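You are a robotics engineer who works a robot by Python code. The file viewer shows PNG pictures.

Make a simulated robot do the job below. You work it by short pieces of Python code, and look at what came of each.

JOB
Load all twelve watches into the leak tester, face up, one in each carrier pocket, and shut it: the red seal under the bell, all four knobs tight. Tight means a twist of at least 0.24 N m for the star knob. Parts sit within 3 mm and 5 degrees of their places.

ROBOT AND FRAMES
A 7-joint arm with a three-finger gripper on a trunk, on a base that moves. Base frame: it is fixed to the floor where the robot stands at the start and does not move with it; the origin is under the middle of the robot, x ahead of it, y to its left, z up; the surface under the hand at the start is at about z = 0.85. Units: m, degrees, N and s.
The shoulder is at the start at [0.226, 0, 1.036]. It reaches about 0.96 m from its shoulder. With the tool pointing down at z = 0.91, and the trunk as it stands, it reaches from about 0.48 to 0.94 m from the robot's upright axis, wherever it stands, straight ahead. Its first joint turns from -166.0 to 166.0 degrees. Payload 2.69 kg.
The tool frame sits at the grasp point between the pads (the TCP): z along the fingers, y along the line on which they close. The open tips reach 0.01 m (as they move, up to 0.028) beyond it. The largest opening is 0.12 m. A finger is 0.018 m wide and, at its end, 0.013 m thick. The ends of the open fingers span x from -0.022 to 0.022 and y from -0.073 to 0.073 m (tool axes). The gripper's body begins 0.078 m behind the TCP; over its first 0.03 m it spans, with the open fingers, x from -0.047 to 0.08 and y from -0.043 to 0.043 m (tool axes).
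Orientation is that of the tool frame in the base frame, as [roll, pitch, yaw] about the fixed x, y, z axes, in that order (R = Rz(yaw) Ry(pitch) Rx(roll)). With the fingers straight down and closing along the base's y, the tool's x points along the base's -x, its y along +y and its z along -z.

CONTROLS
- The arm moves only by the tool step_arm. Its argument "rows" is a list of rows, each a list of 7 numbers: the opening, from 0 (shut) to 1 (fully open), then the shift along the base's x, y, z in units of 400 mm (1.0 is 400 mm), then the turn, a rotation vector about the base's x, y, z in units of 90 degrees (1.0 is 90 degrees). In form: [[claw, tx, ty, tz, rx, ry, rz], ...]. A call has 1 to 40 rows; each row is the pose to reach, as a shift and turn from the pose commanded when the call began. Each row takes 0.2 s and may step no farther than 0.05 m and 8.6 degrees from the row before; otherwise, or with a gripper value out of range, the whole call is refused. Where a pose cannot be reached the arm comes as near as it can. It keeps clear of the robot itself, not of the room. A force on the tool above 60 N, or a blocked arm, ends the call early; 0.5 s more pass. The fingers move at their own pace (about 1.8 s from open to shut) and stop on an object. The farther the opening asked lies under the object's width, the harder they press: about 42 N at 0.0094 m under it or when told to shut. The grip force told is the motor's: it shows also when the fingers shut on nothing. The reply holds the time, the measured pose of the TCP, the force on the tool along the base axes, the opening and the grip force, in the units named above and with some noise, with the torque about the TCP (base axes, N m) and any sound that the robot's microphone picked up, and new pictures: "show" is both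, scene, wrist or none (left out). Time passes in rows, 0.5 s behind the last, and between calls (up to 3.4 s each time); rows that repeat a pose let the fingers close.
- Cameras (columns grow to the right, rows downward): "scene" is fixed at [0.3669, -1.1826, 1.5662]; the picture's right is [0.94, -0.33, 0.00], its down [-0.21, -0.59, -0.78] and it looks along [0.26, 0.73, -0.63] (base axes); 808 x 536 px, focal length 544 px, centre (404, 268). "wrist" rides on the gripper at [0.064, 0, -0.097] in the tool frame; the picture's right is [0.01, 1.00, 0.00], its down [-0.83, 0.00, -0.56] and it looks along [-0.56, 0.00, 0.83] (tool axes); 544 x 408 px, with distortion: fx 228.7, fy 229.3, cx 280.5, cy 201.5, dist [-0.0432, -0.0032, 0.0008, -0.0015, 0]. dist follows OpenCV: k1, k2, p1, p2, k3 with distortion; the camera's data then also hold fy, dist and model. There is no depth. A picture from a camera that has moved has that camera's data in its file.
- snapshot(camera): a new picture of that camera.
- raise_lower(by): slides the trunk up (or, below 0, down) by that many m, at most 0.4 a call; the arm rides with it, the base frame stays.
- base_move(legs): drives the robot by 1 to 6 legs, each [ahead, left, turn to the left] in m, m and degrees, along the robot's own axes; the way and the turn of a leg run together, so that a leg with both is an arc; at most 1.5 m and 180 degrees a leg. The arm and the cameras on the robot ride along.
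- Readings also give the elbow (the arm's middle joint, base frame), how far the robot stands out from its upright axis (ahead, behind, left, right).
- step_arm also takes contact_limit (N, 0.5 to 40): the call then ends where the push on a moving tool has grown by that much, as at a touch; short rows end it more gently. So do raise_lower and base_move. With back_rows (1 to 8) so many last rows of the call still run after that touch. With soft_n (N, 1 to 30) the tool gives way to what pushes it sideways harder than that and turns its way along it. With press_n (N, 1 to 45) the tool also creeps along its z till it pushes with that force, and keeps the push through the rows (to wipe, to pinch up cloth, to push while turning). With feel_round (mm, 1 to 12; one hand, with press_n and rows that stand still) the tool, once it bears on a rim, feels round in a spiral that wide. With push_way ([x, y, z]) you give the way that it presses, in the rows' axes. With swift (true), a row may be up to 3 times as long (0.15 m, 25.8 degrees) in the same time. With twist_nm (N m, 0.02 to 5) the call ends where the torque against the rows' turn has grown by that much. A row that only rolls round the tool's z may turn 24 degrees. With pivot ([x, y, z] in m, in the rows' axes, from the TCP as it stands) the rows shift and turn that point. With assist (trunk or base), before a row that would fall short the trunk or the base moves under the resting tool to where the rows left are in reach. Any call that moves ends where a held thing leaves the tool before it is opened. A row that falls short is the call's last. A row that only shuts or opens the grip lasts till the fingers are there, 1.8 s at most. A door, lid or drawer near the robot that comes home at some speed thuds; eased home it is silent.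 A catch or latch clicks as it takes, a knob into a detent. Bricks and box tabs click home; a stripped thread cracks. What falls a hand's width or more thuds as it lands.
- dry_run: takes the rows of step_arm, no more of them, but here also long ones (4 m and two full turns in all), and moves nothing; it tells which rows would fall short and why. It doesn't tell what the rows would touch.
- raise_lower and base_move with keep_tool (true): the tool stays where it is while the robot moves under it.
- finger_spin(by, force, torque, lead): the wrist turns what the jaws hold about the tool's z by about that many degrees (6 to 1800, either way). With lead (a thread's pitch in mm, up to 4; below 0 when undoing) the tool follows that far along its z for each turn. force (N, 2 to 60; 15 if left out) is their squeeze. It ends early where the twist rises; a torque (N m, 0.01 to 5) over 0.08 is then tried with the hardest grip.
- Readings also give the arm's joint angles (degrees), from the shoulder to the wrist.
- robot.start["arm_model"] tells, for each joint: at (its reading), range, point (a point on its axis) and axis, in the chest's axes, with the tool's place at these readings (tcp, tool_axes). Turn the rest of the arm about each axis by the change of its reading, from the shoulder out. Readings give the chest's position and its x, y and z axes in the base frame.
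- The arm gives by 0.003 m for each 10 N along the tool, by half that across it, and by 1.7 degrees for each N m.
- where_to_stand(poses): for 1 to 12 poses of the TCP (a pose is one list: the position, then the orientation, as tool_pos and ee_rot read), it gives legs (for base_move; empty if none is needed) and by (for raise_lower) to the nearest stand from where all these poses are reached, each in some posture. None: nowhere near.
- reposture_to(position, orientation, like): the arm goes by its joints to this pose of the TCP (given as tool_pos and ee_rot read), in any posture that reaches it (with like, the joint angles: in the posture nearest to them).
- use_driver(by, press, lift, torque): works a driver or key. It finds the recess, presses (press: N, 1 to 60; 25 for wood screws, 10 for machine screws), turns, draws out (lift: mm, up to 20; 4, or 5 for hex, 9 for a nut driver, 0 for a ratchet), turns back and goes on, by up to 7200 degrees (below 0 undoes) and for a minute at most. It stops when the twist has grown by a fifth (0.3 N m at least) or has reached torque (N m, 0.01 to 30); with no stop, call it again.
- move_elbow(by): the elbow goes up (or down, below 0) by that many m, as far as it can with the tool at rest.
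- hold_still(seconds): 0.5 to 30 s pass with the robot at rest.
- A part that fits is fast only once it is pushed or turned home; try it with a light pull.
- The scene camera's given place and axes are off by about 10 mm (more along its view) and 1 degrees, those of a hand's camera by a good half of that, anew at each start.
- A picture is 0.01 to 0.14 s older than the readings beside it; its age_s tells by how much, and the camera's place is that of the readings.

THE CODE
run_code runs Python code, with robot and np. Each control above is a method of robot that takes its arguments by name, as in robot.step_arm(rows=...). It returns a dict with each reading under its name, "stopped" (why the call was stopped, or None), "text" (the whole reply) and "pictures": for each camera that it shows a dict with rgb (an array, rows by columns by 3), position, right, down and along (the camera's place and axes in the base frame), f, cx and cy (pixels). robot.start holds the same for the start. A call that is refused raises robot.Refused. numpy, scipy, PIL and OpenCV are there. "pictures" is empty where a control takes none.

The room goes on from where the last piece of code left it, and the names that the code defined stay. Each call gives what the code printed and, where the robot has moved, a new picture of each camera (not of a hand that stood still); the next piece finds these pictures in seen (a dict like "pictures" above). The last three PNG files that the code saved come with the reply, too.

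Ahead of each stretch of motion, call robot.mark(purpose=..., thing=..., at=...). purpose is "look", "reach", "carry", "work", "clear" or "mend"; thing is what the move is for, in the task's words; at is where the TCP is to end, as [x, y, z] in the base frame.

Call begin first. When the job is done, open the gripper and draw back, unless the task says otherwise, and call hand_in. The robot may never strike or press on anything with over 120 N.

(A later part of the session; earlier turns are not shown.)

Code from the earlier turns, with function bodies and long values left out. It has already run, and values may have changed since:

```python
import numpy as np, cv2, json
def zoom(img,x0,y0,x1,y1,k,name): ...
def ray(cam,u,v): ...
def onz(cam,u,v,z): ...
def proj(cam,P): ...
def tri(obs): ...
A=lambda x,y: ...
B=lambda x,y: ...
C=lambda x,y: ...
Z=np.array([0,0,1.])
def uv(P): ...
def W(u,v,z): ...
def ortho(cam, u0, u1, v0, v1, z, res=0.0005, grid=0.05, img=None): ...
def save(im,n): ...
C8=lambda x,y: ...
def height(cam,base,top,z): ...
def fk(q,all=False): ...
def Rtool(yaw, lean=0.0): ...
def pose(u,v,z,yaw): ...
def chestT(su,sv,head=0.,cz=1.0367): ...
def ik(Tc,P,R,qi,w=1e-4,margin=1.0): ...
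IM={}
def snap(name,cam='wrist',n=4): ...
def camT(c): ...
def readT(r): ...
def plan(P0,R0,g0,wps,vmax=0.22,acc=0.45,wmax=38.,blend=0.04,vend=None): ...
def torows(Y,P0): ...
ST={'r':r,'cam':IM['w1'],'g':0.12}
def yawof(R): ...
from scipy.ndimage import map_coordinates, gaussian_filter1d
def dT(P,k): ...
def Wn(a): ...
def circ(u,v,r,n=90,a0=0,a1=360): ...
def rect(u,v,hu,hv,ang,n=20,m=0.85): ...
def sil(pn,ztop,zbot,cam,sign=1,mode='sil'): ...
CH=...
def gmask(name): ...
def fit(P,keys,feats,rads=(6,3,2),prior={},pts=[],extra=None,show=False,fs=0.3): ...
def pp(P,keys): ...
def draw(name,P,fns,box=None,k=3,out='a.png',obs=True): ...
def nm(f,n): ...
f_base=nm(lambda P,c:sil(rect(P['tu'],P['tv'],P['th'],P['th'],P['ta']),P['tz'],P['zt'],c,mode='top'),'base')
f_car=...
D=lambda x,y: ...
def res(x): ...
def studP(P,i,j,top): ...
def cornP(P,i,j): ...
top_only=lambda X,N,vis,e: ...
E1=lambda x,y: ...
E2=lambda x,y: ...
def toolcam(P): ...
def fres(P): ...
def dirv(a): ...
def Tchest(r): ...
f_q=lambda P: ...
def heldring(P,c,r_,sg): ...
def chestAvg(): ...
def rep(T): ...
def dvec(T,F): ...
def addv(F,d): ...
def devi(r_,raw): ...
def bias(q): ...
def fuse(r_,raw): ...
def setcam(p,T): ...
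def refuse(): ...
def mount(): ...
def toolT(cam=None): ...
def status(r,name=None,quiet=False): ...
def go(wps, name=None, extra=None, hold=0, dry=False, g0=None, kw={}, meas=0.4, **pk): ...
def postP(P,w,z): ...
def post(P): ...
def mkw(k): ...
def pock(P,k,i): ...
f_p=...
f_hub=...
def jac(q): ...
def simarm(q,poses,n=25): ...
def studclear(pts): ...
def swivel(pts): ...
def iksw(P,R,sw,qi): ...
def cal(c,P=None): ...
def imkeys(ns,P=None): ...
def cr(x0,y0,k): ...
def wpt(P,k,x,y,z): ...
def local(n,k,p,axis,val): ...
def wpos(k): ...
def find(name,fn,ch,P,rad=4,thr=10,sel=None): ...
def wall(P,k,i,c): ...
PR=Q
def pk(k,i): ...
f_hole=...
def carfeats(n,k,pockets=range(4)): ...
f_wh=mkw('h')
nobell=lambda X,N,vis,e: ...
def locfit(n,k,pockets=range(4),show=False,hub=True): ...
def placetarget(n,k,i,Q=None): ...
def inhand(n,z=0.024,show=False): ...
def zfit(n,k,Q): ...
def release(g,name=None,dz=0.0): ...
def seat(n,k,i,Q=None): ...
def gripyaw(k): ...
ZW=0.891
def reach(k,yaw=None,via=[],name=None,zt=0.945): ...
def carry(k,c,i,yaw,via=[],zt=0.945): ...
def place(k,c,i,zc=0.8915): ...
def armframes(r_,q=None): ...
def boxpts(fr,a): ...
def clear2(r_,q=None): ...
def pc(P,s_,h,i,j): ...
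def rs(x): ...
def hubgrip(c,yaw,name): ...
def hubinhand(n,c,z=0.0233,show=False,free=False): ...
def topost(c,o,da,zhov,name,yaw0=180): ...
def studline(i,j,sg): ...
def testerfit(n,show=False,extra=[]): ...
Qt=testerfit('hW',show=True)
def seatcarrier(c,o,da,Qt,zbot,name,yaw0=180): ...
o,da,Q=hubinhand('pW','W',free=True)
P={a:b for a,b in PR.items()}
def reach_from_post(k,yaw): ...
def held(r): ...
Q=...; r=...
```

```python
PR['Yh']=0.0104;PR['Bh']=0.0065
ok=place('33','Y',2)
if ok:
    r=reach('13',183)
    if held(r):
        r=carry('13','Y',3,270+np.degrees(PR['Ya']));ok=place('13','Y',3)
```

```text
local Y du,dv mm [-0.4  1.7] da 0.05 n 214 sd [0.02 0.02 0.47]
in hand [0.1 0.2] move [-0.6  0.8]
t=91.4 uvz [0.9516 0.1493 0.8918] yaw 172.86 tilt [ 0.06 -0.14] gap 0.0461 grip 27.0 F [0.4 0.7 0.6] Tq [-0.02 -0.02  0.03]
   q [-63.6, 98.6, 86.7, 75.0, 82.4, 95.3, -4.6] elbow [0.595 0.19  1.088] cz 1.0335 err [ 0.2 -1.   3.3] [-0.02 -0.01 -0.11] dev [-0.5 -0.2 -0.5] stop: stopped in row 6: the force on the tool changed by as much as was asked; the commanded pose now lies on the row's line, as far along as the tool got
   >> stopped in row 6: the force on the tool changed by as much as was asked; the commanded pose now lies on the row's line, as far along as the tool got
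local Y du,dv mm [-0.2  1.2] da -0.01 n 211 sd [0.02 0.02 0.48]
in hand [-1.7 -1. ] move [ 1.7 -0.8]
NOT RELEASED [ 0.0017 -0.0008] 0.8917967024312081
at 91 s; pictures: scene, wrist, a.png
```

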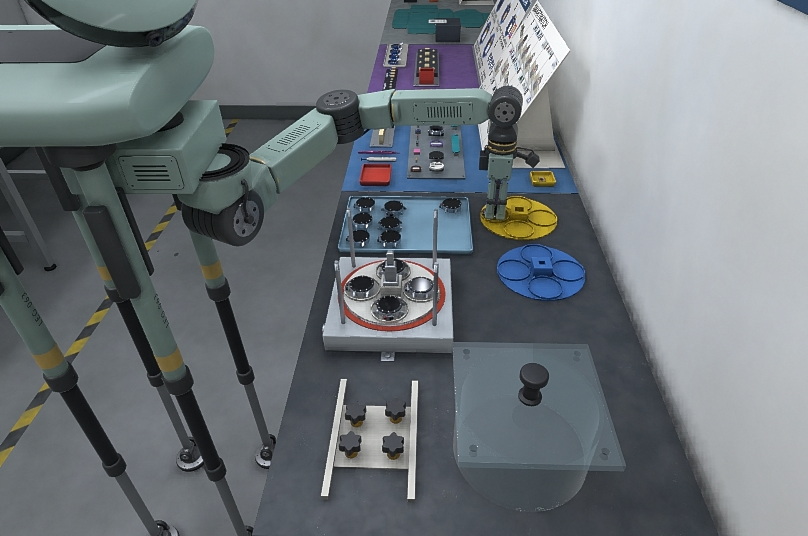

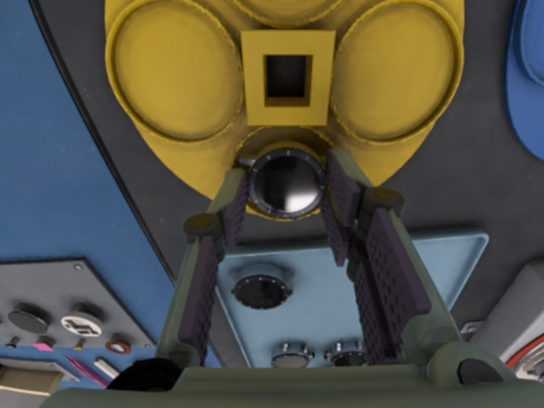

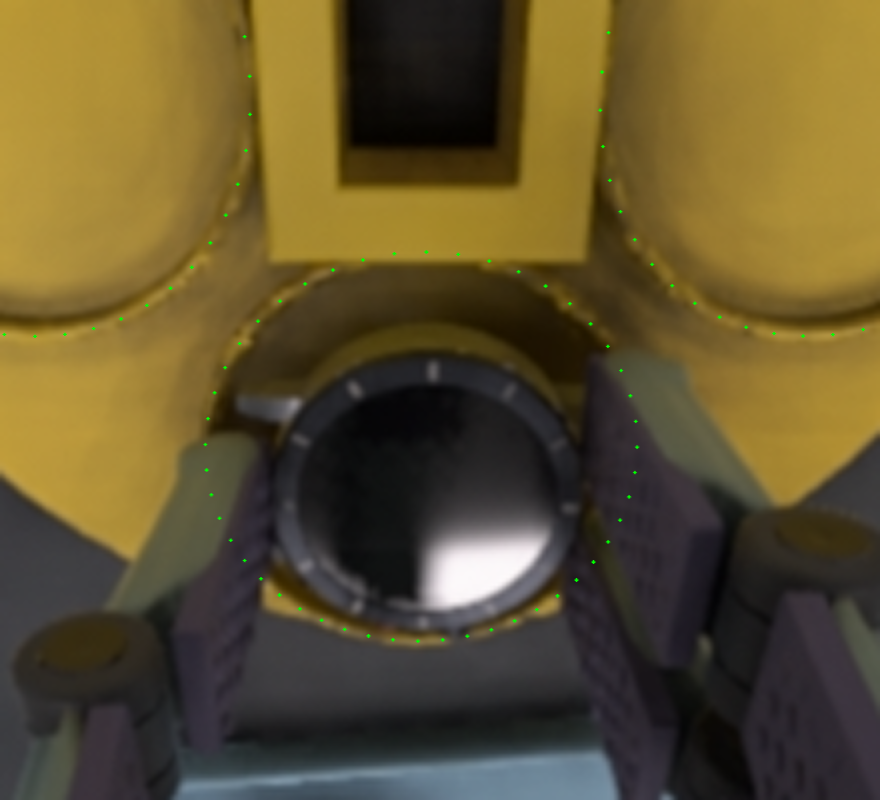

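```python
CH['ny']=lambda I:-(I[...,0]+I[...,1])/2
WC={'W':'nb','Y':'ny','B':'nb'}
def slip(n0,n1):
    T=IM[n0]['T'];c=T[:3,3]+T[:3,:3]@np.r_[ST['x'][:2],0.0235];P={a:b for a,b in PR.items() if not a.startswith(n0+'_')}
    m=np.zeros((408,544),np.uint8);cam=cal(n0,P)
    for rr,val in ((0.0228,1),(0.0192,0)): cv2.fillPoly(m,[proj(cam,Wn(np.c_[circ(*uv(c)[:2],rr)[0],np.full(90,c[2])])).round().astype(np.int32)],val)
    hp=lambda n:(lambda g:g-cv2.GaussianBlur(g,(0,0),1.5))(IM[n]['rgb'].astype(np.float32).min(-1))
    a,b=hp(n0),hp(n1);best=[]
    for dy in np.arange(-3,3.01,0.25):
        for dx in np.arange(-3,3.01,0.25):
            bb=cv2.warpAffine(b[130:240,230:345],np.float32([[1,0,-dx],[0,1,-dy]]),(115,110),flags=cv2.INTER_CUBIC);mm=m[130:240,230:345]>0;aa=a[130:240,230:345][mm]
            best.append((np.corrcoef(aa,bb[mm])[0,1],dx,dy))
    return max(best)
def placetarget(n,k,i,Q=None):
    Q=Q or locfit(n,k);x=ST['x'].copy();T=IM[n]['T'];x[2]=0.032;sl=slip('g'+n[1:3],n)
    now=uv(T[:3,3]+T[:3,:3]@x)[:2];d=pock(Q,k,i)-now;print('slip px',np.round(sl,2),'move',np.round(1000*d,1))
    assert sl[0]>0.4 and max(abs(sl[1]),abs(sl[2]))<=1.0
    return uv(T[:3,3])[:2]+d
def seat(n,k,i,Q=None):
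    Q=Q or locfit(n,k);P=dict(Q);c=pock(Q,k,i);P.update(uh=c[0],vh=c[1],wz1=0.8672)
    Q2=fit(P,['uh','vh'],[(n,f_wh,WC[k],6)],rads=(3,2));print('watch - pocket mm',np.round(1000*(np.array([Q2['uh'],Q2['vh']])-c),1),'n',len(Q2['_obs'][0]['e']));return Q2
d=placetarget('p33','Y',2)-uv(toolT()[:3,3])[:2]
if np.linalg.norm(d)<0.0012:
    robot.mark(purpose='clear',thing='watch',at=list(toolT()[:3,3]));release(0.056,'r33');seat('r33','Y',2)
    r=reach('13',183)
    if held(r):
        r=carry('13','Y',3,270+np.degrees(PR['Ya']));ok=place('13','Y',3)
```

```text
local Y du,dv mm [-0.2  1.2] da -0.01 n 211 sd [0.02 0.02 0.48]
slip px [0.49 0.   0.5 ] move [0.  0.6]
t=91.9 uvz [0.9511 0.1499 0.8912] yaw 172.95 tilt [ 0.03 -0.21] gap 0.0562 grip 0.1 F [-0.4 -0.  -0.3] Tq [-0.02 -0.01 -0.01]
   q [-63.7, 98.5, 86.7, 75.0, 82.4, 95.3, -4.6] elbow [0.595 0.19  1.088] cz 1.0335 err [-0.5  0.6 -0.6] [-0.07  0.03  0.08] dev [ 0.1 -1.   0.3] stop: None
   >> mean force: [0.2, -0.23, 0.55]
local Y du,dv mm [-0.6  1.8] da 0.07 n 215 sd [0.02 0.02 0.68]
watch - pocket mm [ 0.  -0.6] n 27
t=95.9 uvz [0.6373 0.1837 0.8912] yaw 183.02 tilt [0.1  0.13] gap 0.046 grip 26.0 F [0.3 0.2 0.4] Tq [-0.    0.01  0.01]
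   q [-116.3, 98.8, 78.9, 126.0, 76.5, 93.6, -13.7] elbow [0.28  0.216 1.095] cz 1.0338 err [ 0.2 -0.9  0.2] [ 0.13 -0.1   0.02] dev [-1.3  0.7 -0.3] stop: None
   >> mean force: [0.05, -0.15, 0.31]
in hand [-0.5  0.1] swivel 87
t=99.7 uvz [1.0013 0.0867 0.9044] yaw -96.63 tilt [ 0.2  -0.03] gap 0.046 grip 25.1 F [ 0.8 -0.7 -0.5] Tq [ 0.03  0.01 -0.03]
   q [-52.7, 106.4, 97.0, 67.7, 72.2, 89.7, -97.1] elbow [0.644 0.14  1.13 ] cz 1.033 err [0.6 0.3 0.4] [-0.03 -0.2   0.36] dev [-0.5 -1.  -2.8] stop: None
stud dist 0.166
local Y du,dv mm [0.7 0.8] da 0.06 n 210 sd [0.02 0.02 0.52]
slip px [ 0.57 -0.25  0.  ] move [0.1 0.5]
t=101.3 uvz [1.0009 0.0873 0.892 ] yaw -96.64 tilt [ 0.09 -0.01] gap 0.046 grip 25.4 F [0.2 0.1 0.5] Tq [0.01 0.03 0.  ]
   q [-52.8, 105.5, 97.6, 68.2, 72.8, 88.8, -97.3] elbow [0.644 0.14  1.122] cz 1.033 err [-0.4  0.1  3.5] [ 0.02  0.11 -0.01] dev [-1.2 -0.5 -1.9] stop: stopped in row 6: the force on the tool changed by as much as was asked; the commanded pose now lies on the row's line, as far along as the tool got
   >> stopped in row 6: the force on the tool changed by as much as was asked; the commanded pose now lies on the row's line, as far along as the tool got
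local Y du,dv mm [0.4 0.6] da 0.10 n 217 sd [0.02 0.02 0.49]
slip px [ 0.52 -0.25  0.  ] move [ 0.2 -0.4]
t=101.9 uvz [1.0008 0.0874 0.8919] yaw -96.64 tilt [ 0.09 -0.  ] gap 0.0562 grip 0.3 F [ 0.5 -0.2 -0.8] Tq [ 0.02 -0.02  0.01]
   q [-52.8, 105.5, 97.6, 68.2, 72.8, 88.8, -97.3] elbow [0.644 0.14  1.122] cz 1.033 err [-0.1  0.  -0.1] [0. 0. 0.] dev [-1.3 -0.4 -1.9] stop: None
   >> mean force: [0.38, -0.14, -0.02]
local Y du,dv mm [0.3 0.5] da 0.08 n 225 sd [0.02 0.02 0.48]
watch - pocket mm [-0.   0.2] n 25
at 102 s; pictures: scene, wrist, a.png
```

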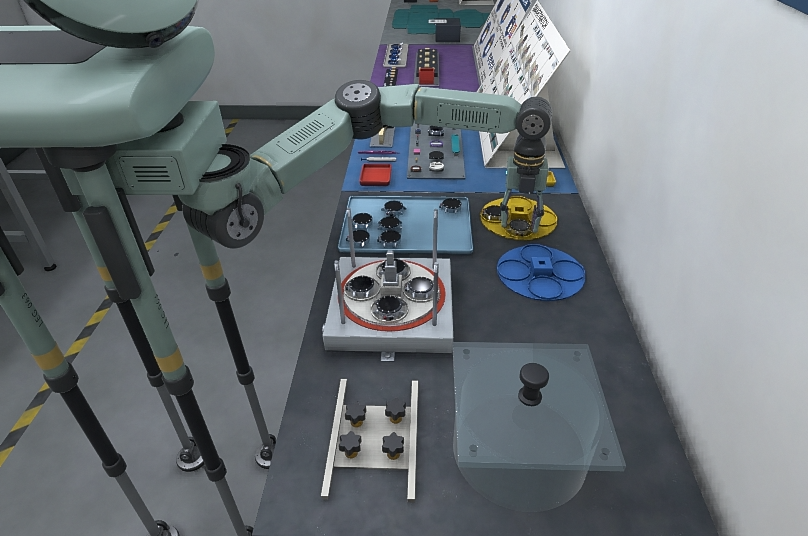

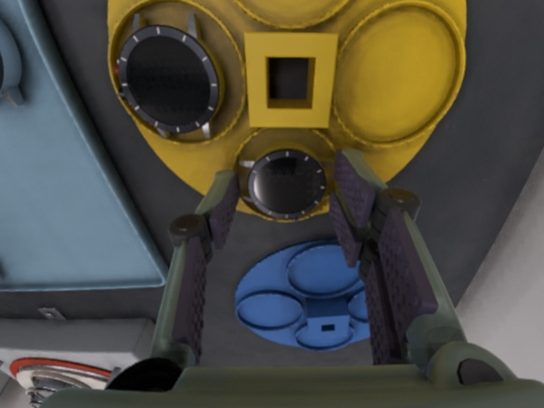

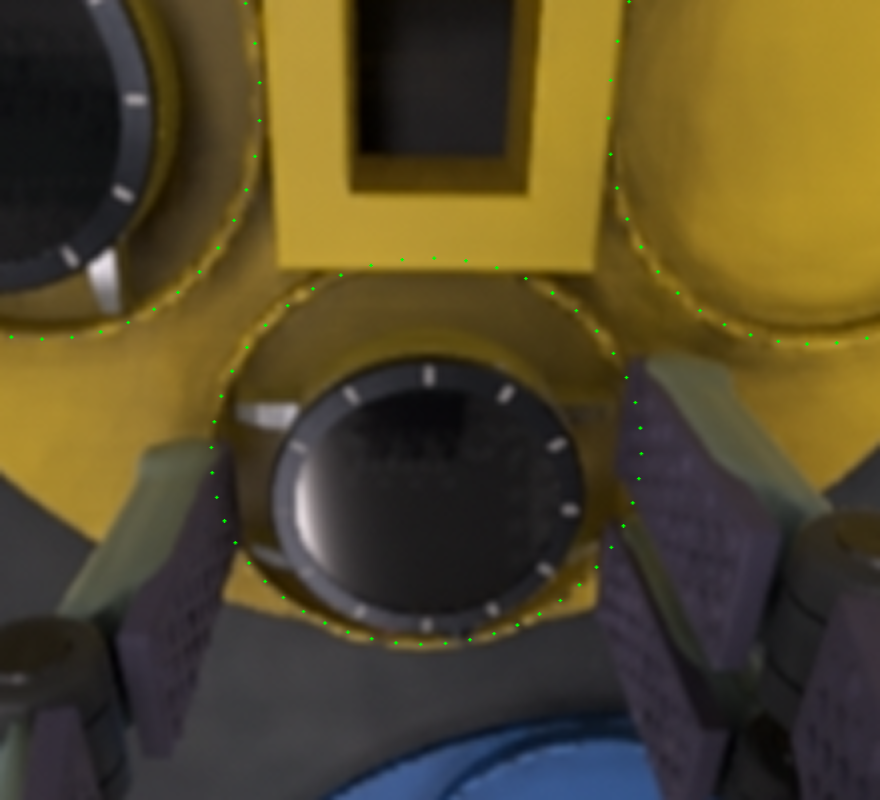

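```python
b1=uv(onz(cal('s0'),485,167,0.85));b2=uv(onz(cal('s0'),565,168,0.85));print('board foot',b1,b2)
if min(b1[1],b2[1])>0.305:
    r=reach('23',250)
    if held(r):
        r=carry('23','Y',1,270+np.degrees(PR['Ya']));ok=place('23','Y',1)
```

```text
board foot [0.953  0.3958 0.85  ] [1.1722 0.39   0.85  ]
t=105.9 uvz [0.7071 0.1683 0.8917] yaw -110.31 tilt [0.04 0.02] gap 0.0463 grip 26.5 F [-0.3 -0.8  1.5] Tq [ 0.04 -0.01  0.02]
   q [-104.5, 103.3, 82.7, 119.3, 74.9, 89.7, -85.0] elbow [0.349 0.23  1.119] cz 1.0333 err [-0.1 -0.8  0.7] [ 0.02 -0.04 -0.31] dev [ 0.3 -1.5 -2.1] stop: None
   >> mean force: [-0.35, 0.17, 0.84]
in hand [1.5 0.1] swivel 82
t=109.2 uvz [1.0143 0.1952 0.9037] yaw -97.36 tilt [-0.34 -0.11] gap 0.0463 grip 26.0 F [ 1.   0.2 -0.6] Tq [ 0.02 -0.    0.01]
   q [-49.2, 102.0, 95.9, 44.5, 77.3, 94.8, -77.5] elbow [0.66  0.13  1.104] cz 1.0332 err [ 0.2 -0.6 -0.3] [-0.11  0.34 -0.37] dev [-1.2 -0.3 -1.6] stop: None
stud dist 0.153
local Y du,dv mm [ 0.2 -0. ] da -0.01 n 209 sd [0.04 0.04 0.91]
slip px [0.79 0.   0.  ] move [0.2 0.7]
t=110.8 uvz [1.0146 0.1973 0.8918] yaw -97.27 tilt [-0.31 -0.05] gap 0.0463 grip 26.2 F [-0.2  0.2  0.2] Tq [ 0.01 -0.01  0.03]
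   q [-49.4, 101.1, 96.3, 44.8, 77.7, 93.8, -77.6] elbow [0.661 0.131 1.095] cz 1.0333 err [0.2 1.4 3.3] [ 0.07 -0.03  0.1 ] dev [-0.8 -1.4 -2.2] stop: stopped in row 6: the force on the tool changed by as much as was asked; the commanded pose now lies on the row's line, as far along as the tool got
   >> stopped in row 6: the force on the tool changed by as much as was asked; the commanded pose now lies on the row's line, as far along as the tool got
local Y du,dv mm [0.1 1. ] da 0.06 n 224 sd [0.03 0.03 0.84]
slip px [0.77 0.   0.  ] move [-0.4 -0.5]
t=111.4 uvz [1.0147 0.1971 0.8916] yaw -97.19 tilt [-0.31 -0.05] gap 0.0565 grip 0.1 F [-0.5  0.4 -0.3] Tq [ 0.02 -0.02 -0.01]
   q [-49.4, 101.1, 96.3, 44.8, 77.7, 93.8, -77.7] elbow [0.661 0.131 1.095] cz 1.0333 err [ 0.  -0.2 -0.1] [0.   0.   0.08] dev [-0.8 -1.4 -2.2] stop: None
   >> mean force: [0.17, 0.47, -0.06]
local Y du,dv mm [0.1 0.9] da 0.13 n 232 sd [0.03 0.03 0.8 ]
watch - pocket mm [0.4 0.4] n 26
at 111 s; pictures: scene, wrist, a.png
```

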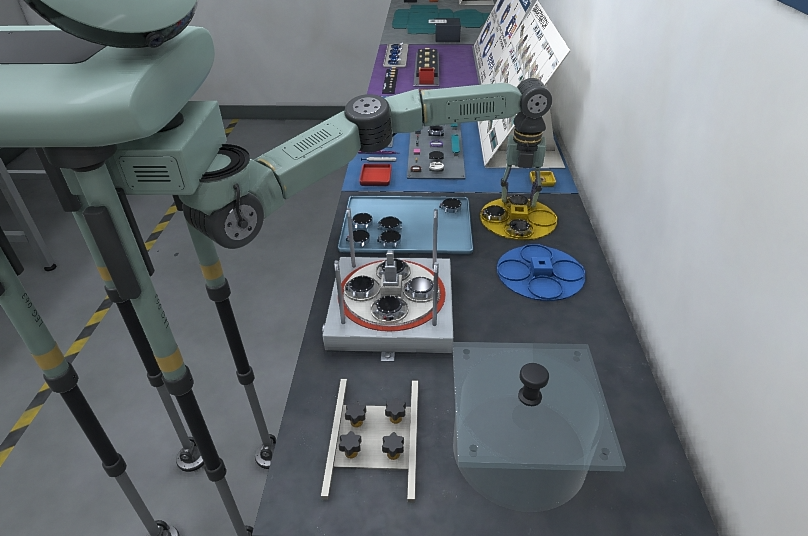

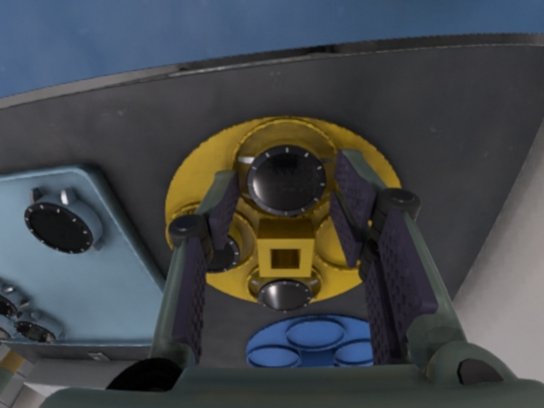

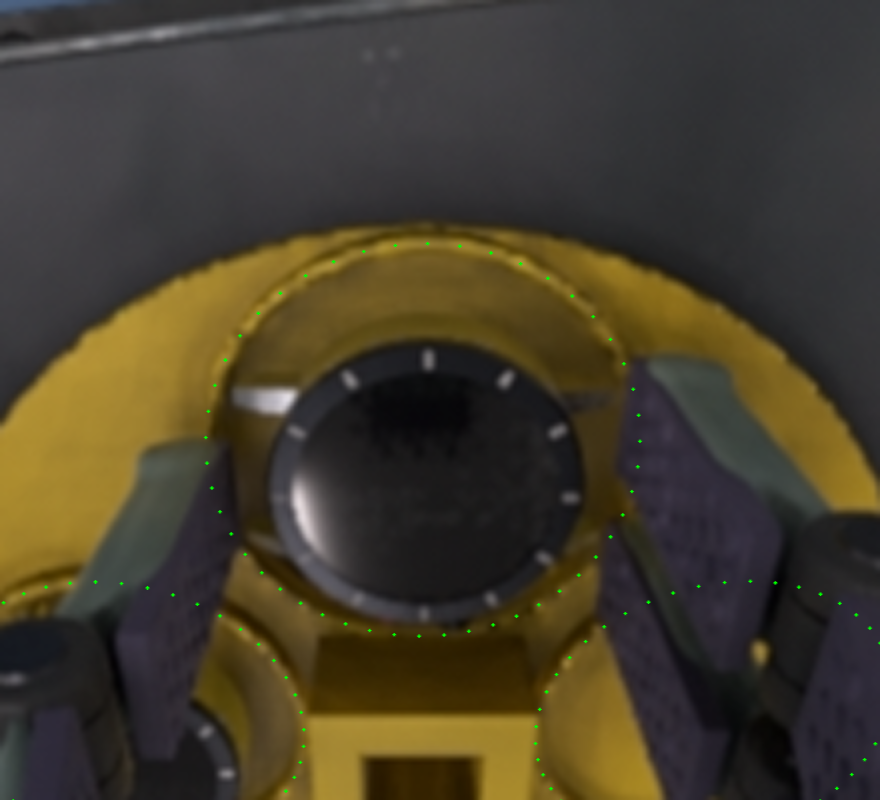

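```python
for n,pts_ in [('w1',[(150,244),(280,247),(380,248)]),('r23',[(470,283),(500,235),(530,188)])]:
    I=IM[n]['rgb'].astype(float).mean(-1)
    for x,y in pts_:
        col=gaussian_filter1d(I[y-12:y+13,x],1.0,order=1);yy=y-12+np.abs(col).argmax();print(n,uv(onz(cal(n),x,yy,0.85)),end=' ')
    print()
def carry(k,c,i,yaw,via=[],zt=0.945,zt2=None,b2=0.028,dry=False):
    p=uv(toolT()[:3,3]);tg=pk(c,i);x=ST['x'].copy();tg=uv(W(*tg,0)-Rtool(yaw)@x)[:2]
    y0=yawof(toolT()[:3,:3]);y0=y0+360 if y0<45 else y0
    pts=[p[:2]]+[np.array(v) for v in via]+[tg];d=np.r_[0,np.cumsum(np.linalg.norm(np.diff(pts,axis=0),axis=1))]
    wp=[(W(p[0],p[1],zt),None,None)]+[(W(*v,zt+0.005),Rtool(y0+(yaw-y0)*d[j+1]/d[-1]),None) for j,v in enumerate(via)]+[(W(*tg,zt2 or zt),Rtool(yaw),None),(W(*tg,0.904),None,None)]
    kw=dict(vmax=0.2,acc=0.35,vend=0.15,wmax=41,blend=[0.028]+[0.08]*len(via)+[b2],meas=0.3)
    if dry: return go(wp,dry=True,**kw)
    robot.mark(purpose='carry',thing='watch',at=list(W(*tg,ZW)))
    r=go(wp,name='h'+k,**kw)
    Tc=Tchest(r);pts=(Tc[:3,:3]@fk(r['joint angles'],True)[1].T).T+Tc[:3,3];print('stud dist %.3f'%studclear(pts));return r
r=reach('43',172.5)
Y=carry('43','Y',0,173,zt=0.94,zt2=0.927,b2=0.014,dry=True);print(uv(Y[:,:3]).round(3))
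```

```text
w1 [ 1.2041 -0.3685  0.85  ] w1 [ 1.1709 -0.0297  0.85  ] w1 [1.1777 0.2264 0.85  ] 
r23 [1.1885 0.0395 0.85  ] r23 [1.1883 0.1148 0.85  ] r23 [1.1906 0.1664 0.85  ] 
t=116.4 uvz [0.8489 0.1792 0.8916] yaw 172.81 tilt [ 0.02 -0.  ] gap 0.0461 grip 24.3 F [0.2 0.4 0.4] Tq [-0.01  0.03 -0.01]
   q [-81.5, 100.6, 86.0, 94.5, 79.1, 93.1, -6.2] elbow [0.493 0.226 1.1  ] cz 1.0333 err [-0.5 -1.1  0.6] [-0.   -0.02  0.31] dev [ 0.6 -0.8 -2. ] stop: None
   >> mean force: [0.09, 0.09, 0.4]
in hand [0.1 0.1] swivel 85
12 every row is in reach
[[0.849 0.18  0.898]
 [0.849 0.179 0.918]
 [0.871 0.175 0.938]
 [0.908 0.167 0.936]
 [0.946 0.159 0.934]
 [0.981 0.152 0.932]
 [1.011 0.146 0.93 ]
 [1.036 0.14  0.929]
 [1.055 0.136 0.927]
 [1.063 0.135 0.916]
 [1.063 0.135 0.907]
 [1.063 0.135 0.904]]
at 116 s; pictures: scene, wrist
```

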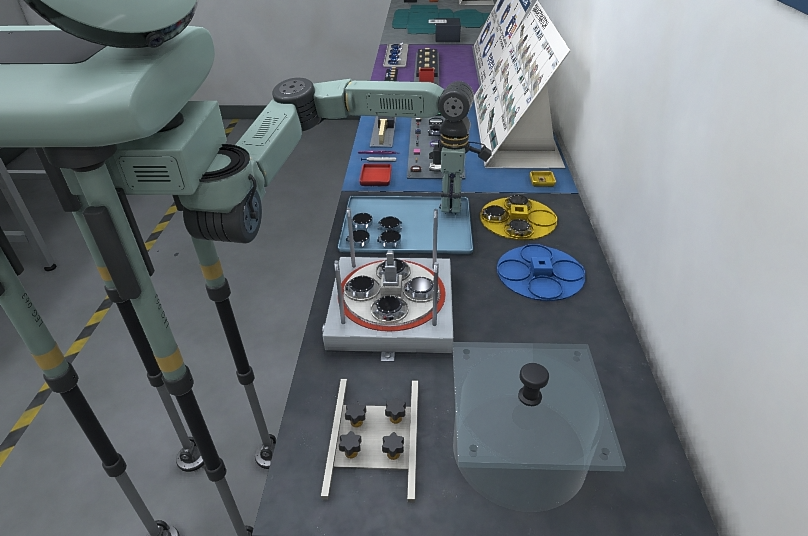

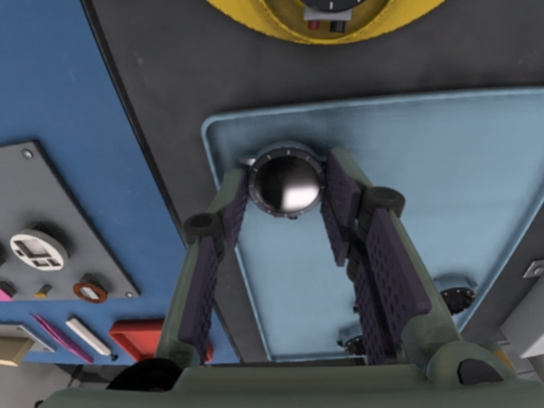

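```python
o_,d_=ray(cal('s0'),645,276);o_,d_=uv(o_),uv(d_);print('camera tip at W0',o_+d_*(-0.280-o_[1])/d_[1])
if held(ST['r']):
    r=carry('43','Y',0,173,zt=0.94,zt2=0.927,b2=0.014);ok=place('43','Y',0)
    if ok:
        PR['Yv']+=0.0006
        r=hubgrip('Y',180+np.degrees(PR['Ya']),'gY');o,da,Q=hubinhand('gY','Y',free=True)
        draw('gY',Q,[f_p[('Y',i)] for i in range(4)]+[f_car['Y'],f_hub['Y'],f_hole['Y']],box=(110,0,460,300),k=3.5,out='b.png');
```

```text
camera tip at W0 [ 1.133 -0.28   1.012]
t=119.3 uvz [1.0634 0.134  0.9032] yaw 172.84 tilt [ 0.11 -0.06] gap 0.0461 grip 24.5 F [ 0.  -0.9 -1.5] Tq [-0.02  0.02 -0.02]
   q [-36.9, 99.7, 92.6, 32.3, 82.5, 96.7, 11.8] elbow [0.711 0.071 1.09 ] cz 1.0333 err [ 0.2 -0.8 -0.8] [-0.06 -0.11 -0.16] dev [-0.9 -0.2 -1.5] stop: None
stud dist 0.114
local Y du,dv mm [0.3 0.7] da -0.02 n 213 sd [0.03 0.03 0.94]
slip px [ 0.46 -0.25  0.  ] move [-0.   1.5]
t=120.9 uvz [1.0633 0.1353 0.892 ] yaw 172.81 tilt [ 0.09 -0.02] gap 0.0461 grip 24.5 F [-0.4  0.1  0.5] Tq [ 0.   -0.01 -0.01]
   q [-37.5, 98.9, 92.8, 33.4, 82.7, 95.8, 11.4] elbow [0.709 0.075 1.086] cz 1.0332 err [-0.1 -0.3  3.5] [ 0.04  0.02 -0.03] dev [-0.3  0.1 -2.4] stop: stopped in row 6: the force on the tool changed by as much as was asked; the commanded pose now lies on the row's line, as far along as the tool got
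   >> stopped in row 6: the force on the tool changed by as much as was asked; the commanded pose now lies on the row's line, as far along as the tool got
local Y du,dv mm [-0.1  1.1] da 0.06 n 222 sd [0.04 0.03 0.89]
slip px [ 0.44 -0.25  0.  ] move [-0.3  0.8]
t=121.6 uvz [1.063  0.1371 0.8922] yaw 172.82 tilt [0.13 0.04] gap 0.0564 grip 0.1 F [ 0.2 -1.1 -0.1] Tq [-0.    0.03 -0.02]
   q [-37.5, 98.9, 92.8, 33.1, 82.8, 95.8, 11.7] elbow [0.71  0.075 1.088] cz 1.0333 err [-0.3  1.9  0.2] [ 0.06 -0.03  0.01] dev [-0.7 -1.1 -2.6] stop: None
   >> mean force: [-0.29, -0.06, 0.21]
local Y du,dv mm [-0.5  2. ] da -0.01 n 225 sd [0.04 0.04 0.99]
watch - pocket mm [ 0.3 -0.1] n 25
t=124.9 uvz [1.0068 0.1423 0.8967] yaw 173.04 tilt [-0.02 -0.03] gap 0.0381 grip 41.8 F [ 1.7 -0.1  0.2] Tq [ 0.08  0.19 -0.07]
   q [-52.8, 100.4, 90.7, 58.8, 80.7, 94.8, 0.9] elbow [0.649 0.147 1.094] cz 1.0333 err [-0.7  0.1 -0.3] [-0.03  0.02  0.03] dev [ 0.3 -1.3 -2.6] stop: None
   >> mean force: [0.51, 0.65, 0.8]
hub top in hand mm [ 0.3 -0.1 23. ] turn -0.07
at 125 s; pictures: scene, wrist, a.png, b.png
```

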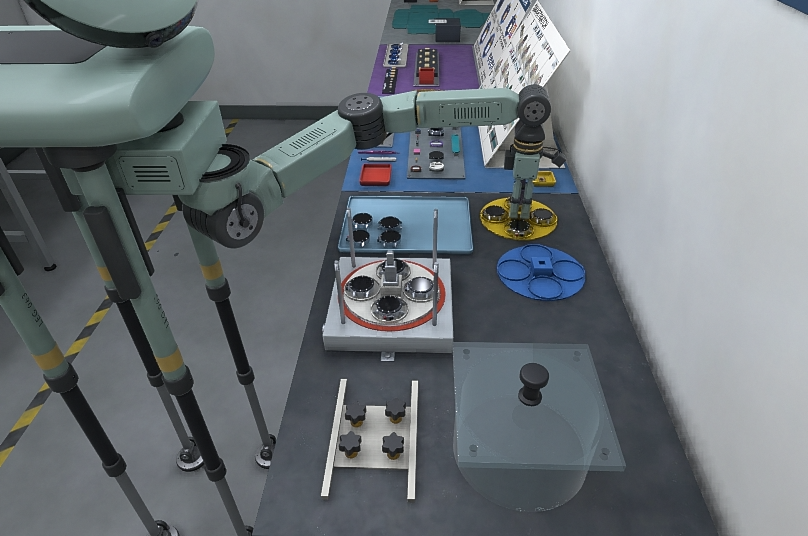

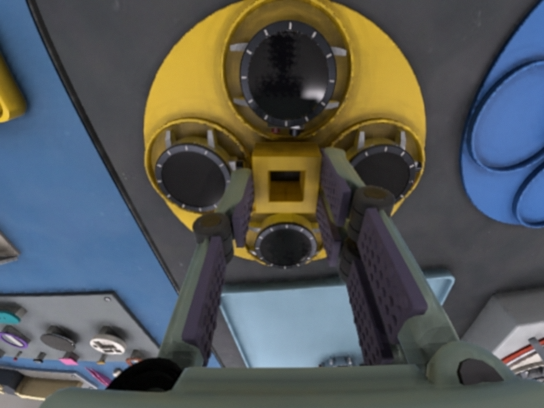

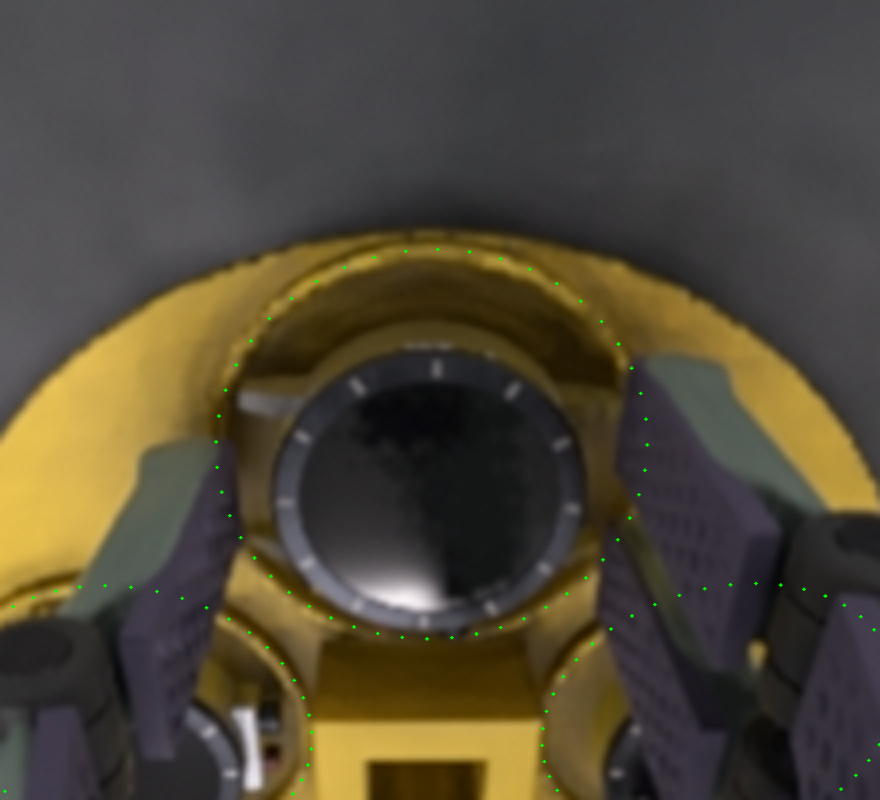

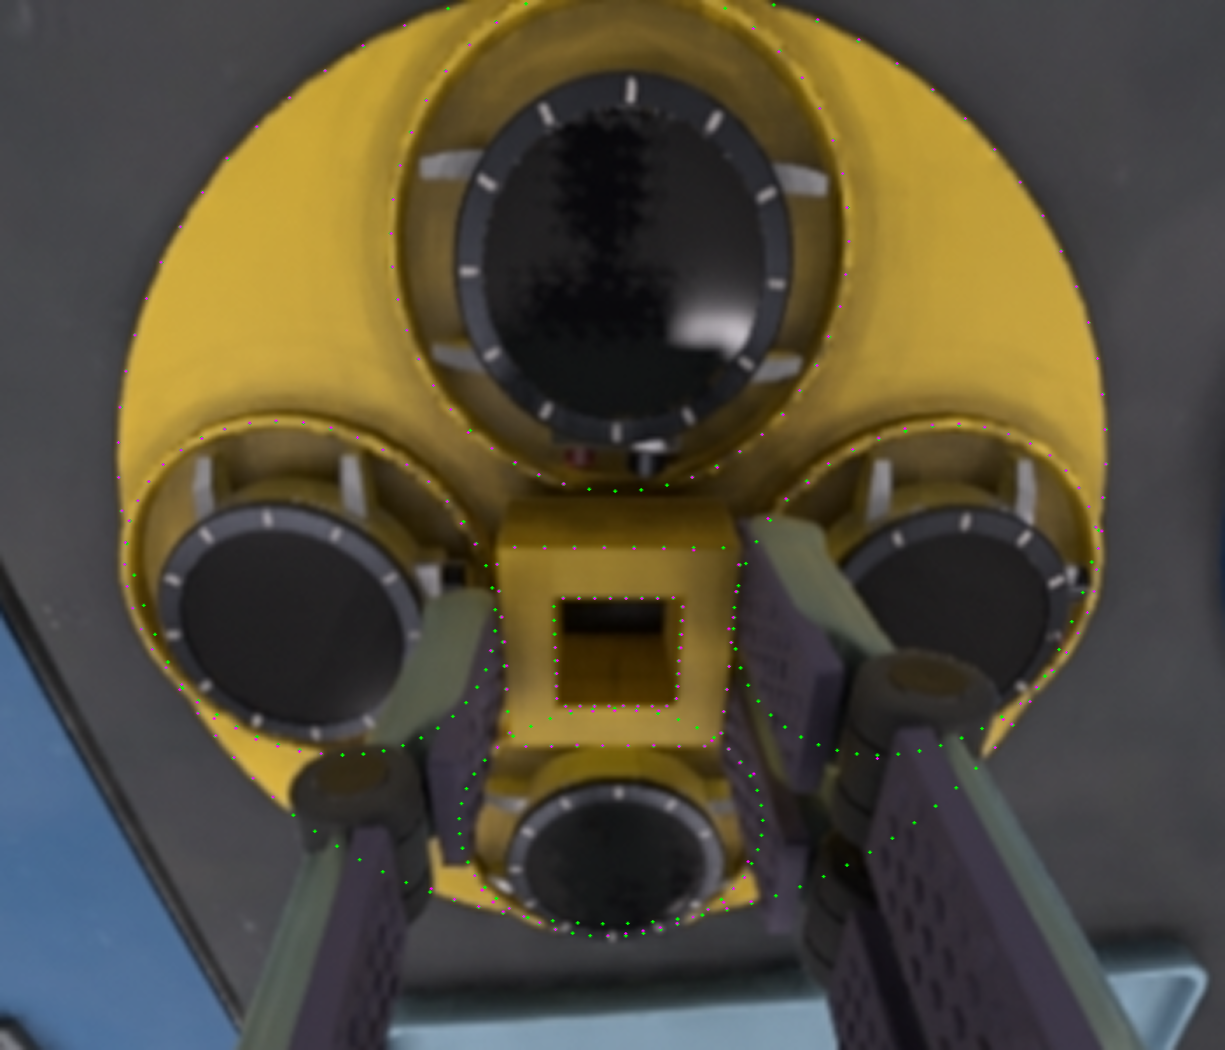

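```python
robot.mark(purpose='carry',thing='yellow carrier',at=list(W(PR['tu'],PR['tv'],0.974)))
r=topost('Y',o,da,1.015,'hY')
o,da,Q=hubinhand('hY','Y',free=True);Qt=testerfit('hY',show=True)
draw('hY',Qt,[f_base,post(Qt),np.array([studP(Qt,i,j,t) for i in (-1,1) for j in (-1,1) for t in (0,1)])],k=2.5,out='a.png');
draw('hY',Qt,[post(Qt)],box=(240,130,335,240),k=8,out='b.png',obs=False);
```

```text
29 every row is in reach
least clearance to studs 0.018
t=131.0 uvz [ 0.7166 -0.1818  1.0137] yaw 179.06 tilt [-0.22 -0.11] gap 0.0381 grip 41.0 F [ 0.7  0.8 -4.5] Tq [ 0.03 -0.04  0.01]
   q [-61.0, 113.6, 62.0, 126.8, 54.2, 96.0, -72.5] elbow [0.59  0.151 1.188] cz 1.0324 err [-0.1  0.2 -1.3] [-0.1   0.22  0.15] dev [-0.5  0.5 -0.1] stop: None
hub top in hand mm [ 0.3 -0.2 23. ] turn -0.05
   hY base 11 med 0.31 mad 0.44
   hY stud-1-1-1 1 med -0.75 mad 0.75
   hY stud-1-11 1 med -0.33 mad 0.33
   hY stud-11-1 13 med -0.11 mad 0.14
   hY stud1-1-1 1 med -0.54 mad 0.54
   hY stud1-11 13 med -0.06 mad 0.11
   hY stud11-1 15 med 0.04 mad 0.09
tester du,dv [-0.1  0.5] da 0.00 [0.04 0.08 0.34]
at 131 s; pictures: scene, wrist, a.png, b.png
```

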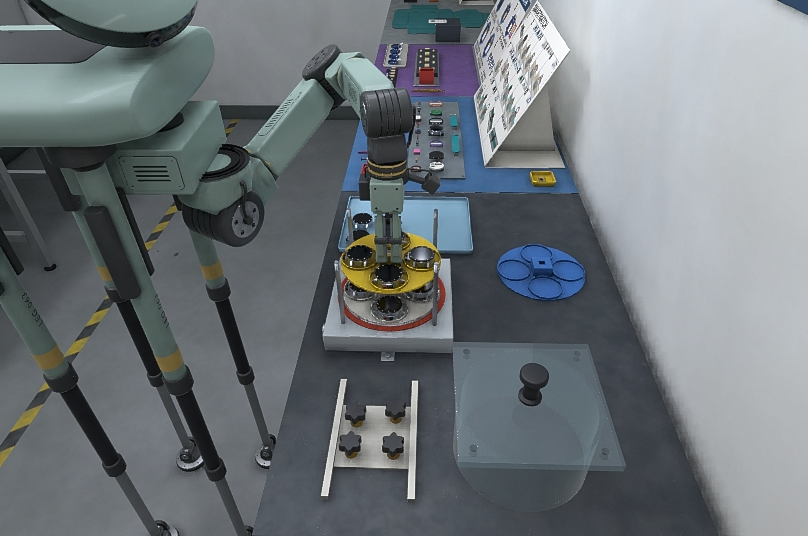

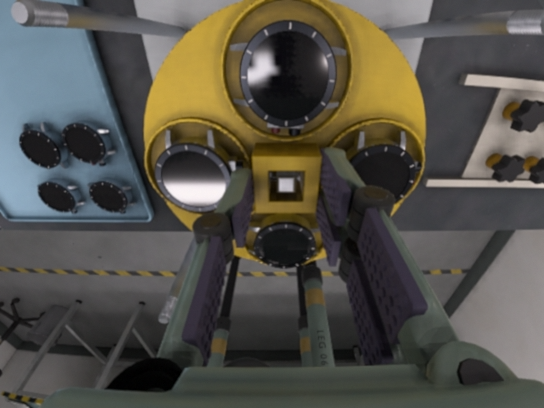

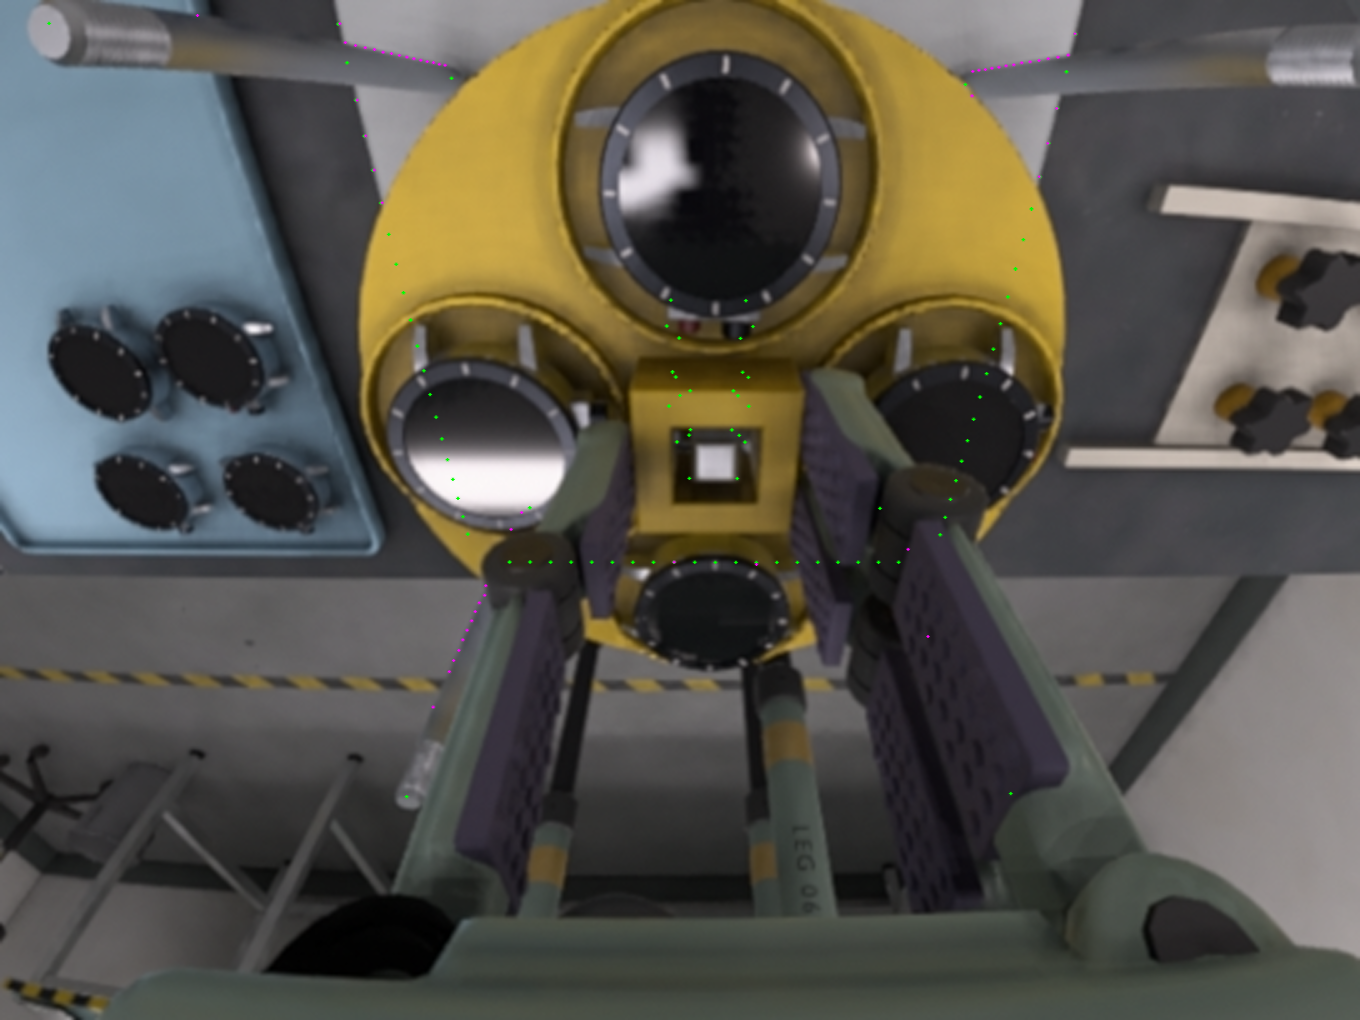

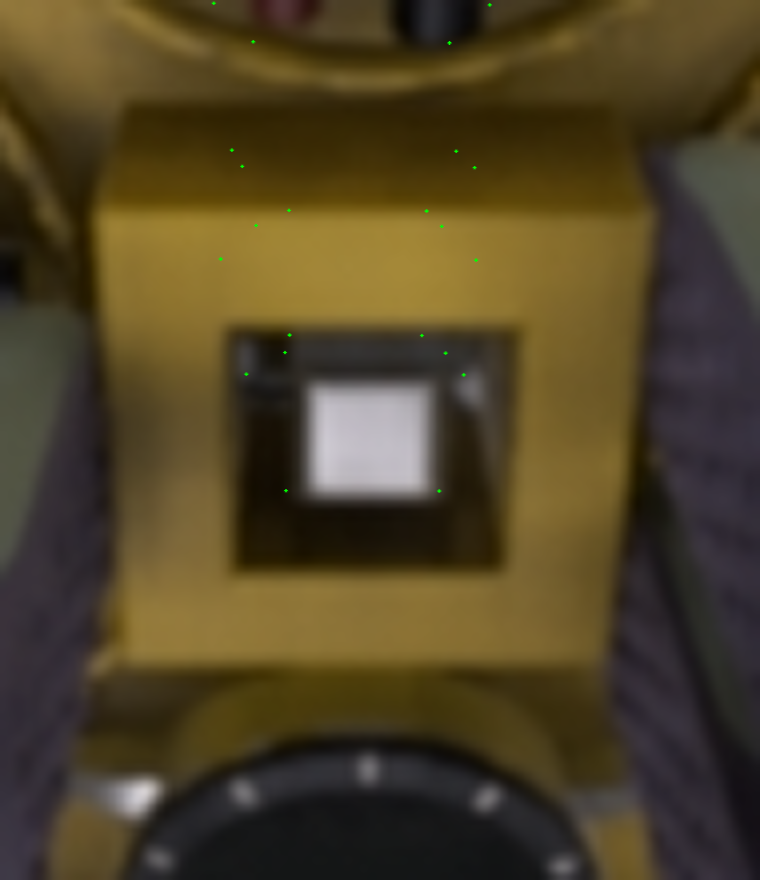

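```python
r=seatcarrier('Y',o,da,PR,0.9270,'pY')
o,da,Q=hubinhand('pY','Y',free=True)
snap('sY','scene',4);zoom(IM['sY']['rgb'],320,200,460,350,7,'a.png')
```

```text
move [ 0.  -0.2] expect z 0.9739
t=134.4 uvz [ 0.7156 -0.1828  0.9747] yaw 178.93 tilt [ 0.06 -0.  ] gap 0.0381 grip 41.7 F [-0.8  0.8 -2.8] Tq [-0.02  0.   -0.03]
   q [-61.0, 111.8, 66.5, 130.9, 58.5, 92.1, -73.7] elbow [0.591 0.156 1.179] cz 1.0324 err [-1.  -0.8  3.8] [-0.01 -0.06  0.04] dev [-0.5 -0.1 -0.7] stop: stopped in row 14: the force on the tool changed by as much as was asked; the commanded pose now lies on the row's line, as far along as the tool got
   >> stopped in row 14: the force on the tool changed by as much as was asked; the commanded pose now lies on the row's line, as far along as the tool got
hub top in hand mm [ 0.4 -0.2 23. ] turn -0.05
at 134 s; pictures: scene, wrist, a.png
```

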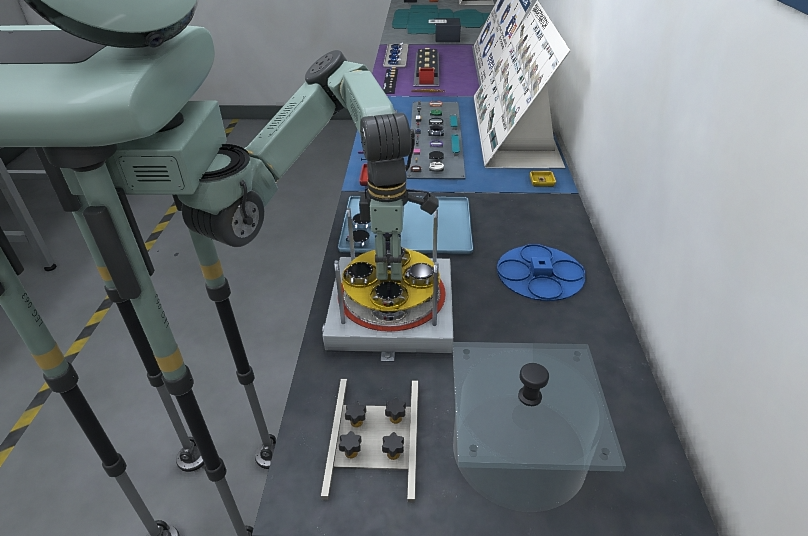

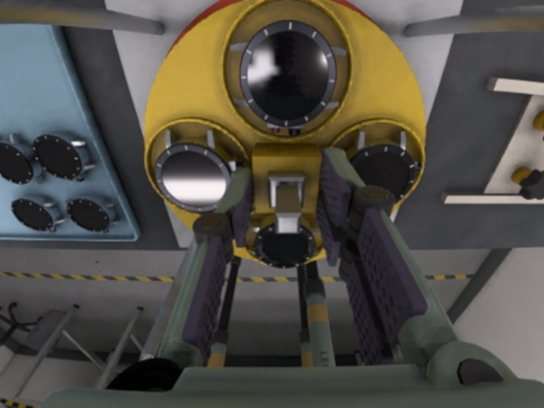

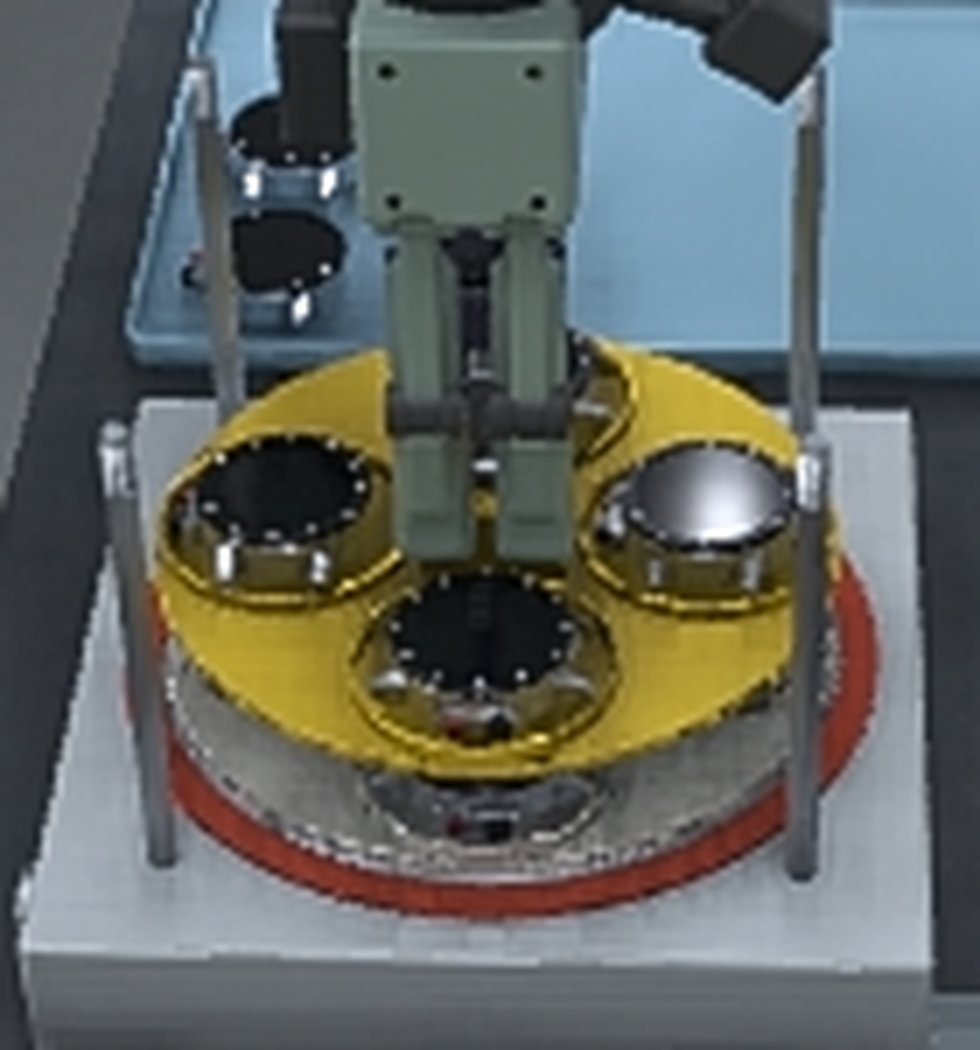

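```python
robot.mark(purpose='clear',thing='yellow carrier',at=list(toolT()[:3,3]))
r=release(0.048,'rY',dz=0.0005)
P=dict(PR);P.update(Yu=PR['tu'],Yv=PR['tv'],Ya=PR['ta'],zt=0.927)
Q=fit(P,['Yu','Yv','Ya','zt'],[('rY',f_hub['Y'],'lY',5),('rY',f_car['Y'],'yel',12)]+[('rY',f_p[('Y',i)],'lY_',2.5) for i in range(4)],rads=(3,2,1.5));pp(Q,['Yu','Yv','Ya','zt'])
r=reach_from_post('12',180)
if held(r):
    r=carry('12','B',3,270+np.degrees(PR['Ba']))
    Q=locfit('h12','B',show=True);placetarget('h12','B',3,Q)
    draw('h12',Q,[f_p[('B',i)] for i in range(4)]+[f_car['B'],f_hub['B'],f_hole['B']],box=(110,0,460,260),k=4,out='a.png');
```

```text
t=134.9 uvz [ 0.7168 -0.1829  0.9753] yaw 178.94 tilt [ 0.02 -0.04] gap 0.0473 grip 0.0 F [ 0.4 -0.1  0.1] Tq [ 0.03 -0.01  0.04]
   q [-60.9, 111.8, 66.6, 130.7, 58.5, 92.1, -73.6] elbow [0.594 0.154 1.177] cz 1.0325 err [ 1.1 -0.2  0. ] [-0.03  0.04  0.01] dev [0.6 0.5 0.3] stop: None
Yu=0.7159(0.0) Yv=-0.1828(0.0) Ya=-0.0197(0.5) zt=0.9282(0.0)
t=139.2 uvz [0.6354 0.1131 0.8903] yaw 179.94 tilt [-0.13 -0.04] gap 0.0463 grip 26.7 F [-0.5  0.1 -0.2] Tq [0.03 0.02 0.01]
   q [-113.6, 97.8, 75.5, 135.3, 74.1, 94.6, -23.0] elbow [0.292 0.222 1.089] cz 1.0305 err [-0.5  0.4 -0.7] [-0.04  0.13 -0.06] dev [ 0.4 -0.3  1.6] stop: None
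   >> mean force: [-0.32, 0.12, 0.0]
in hand [-0.7  0.1]
t=143.1 uvz [ 1.0259 -0.1203  0.9044] yaw -90.43 tilt [ 0.16 -0.06] gap 0.0463 grip 27.2 F [ 1.   0.5 -1.1] Tq [ 0.05 -0.01  0.  ]
   q [-34.9, 108.0, 98.4, 70.6, 70.3, 88.2, -123.4] elbow [0.707 0.052 1.138] cz 1.0328 err [1.4 0.6 0.4] [-0.06 -0.16  0.03] dev [ 0.  -0.2 -0.9] stop: None
stud dist 0.119
   h12 hubB 32 med 0.34 mad 0.34
   h12 holeB 32 med -0.36 mad 0.36
   h12 carB 28 med 0.42 mad 0.42
   h12 pB0 43 med 0.25 mad 0.25
   h12 pB1 13 med -0.07 mad 0.07
   h12 pB2 47 med 0.36 mad 0.36
   h12 pB3 19 med -0.26 mad 0.27
local B du,dv mm [ 0.8 -0.6] da -0.00 n 214 sd [0.03 0.02 0.52]
slip px [0.7 0.  0. ] move [-0.7 -1.1]
at 143 s; pictures: scene, wrist, a.png
```

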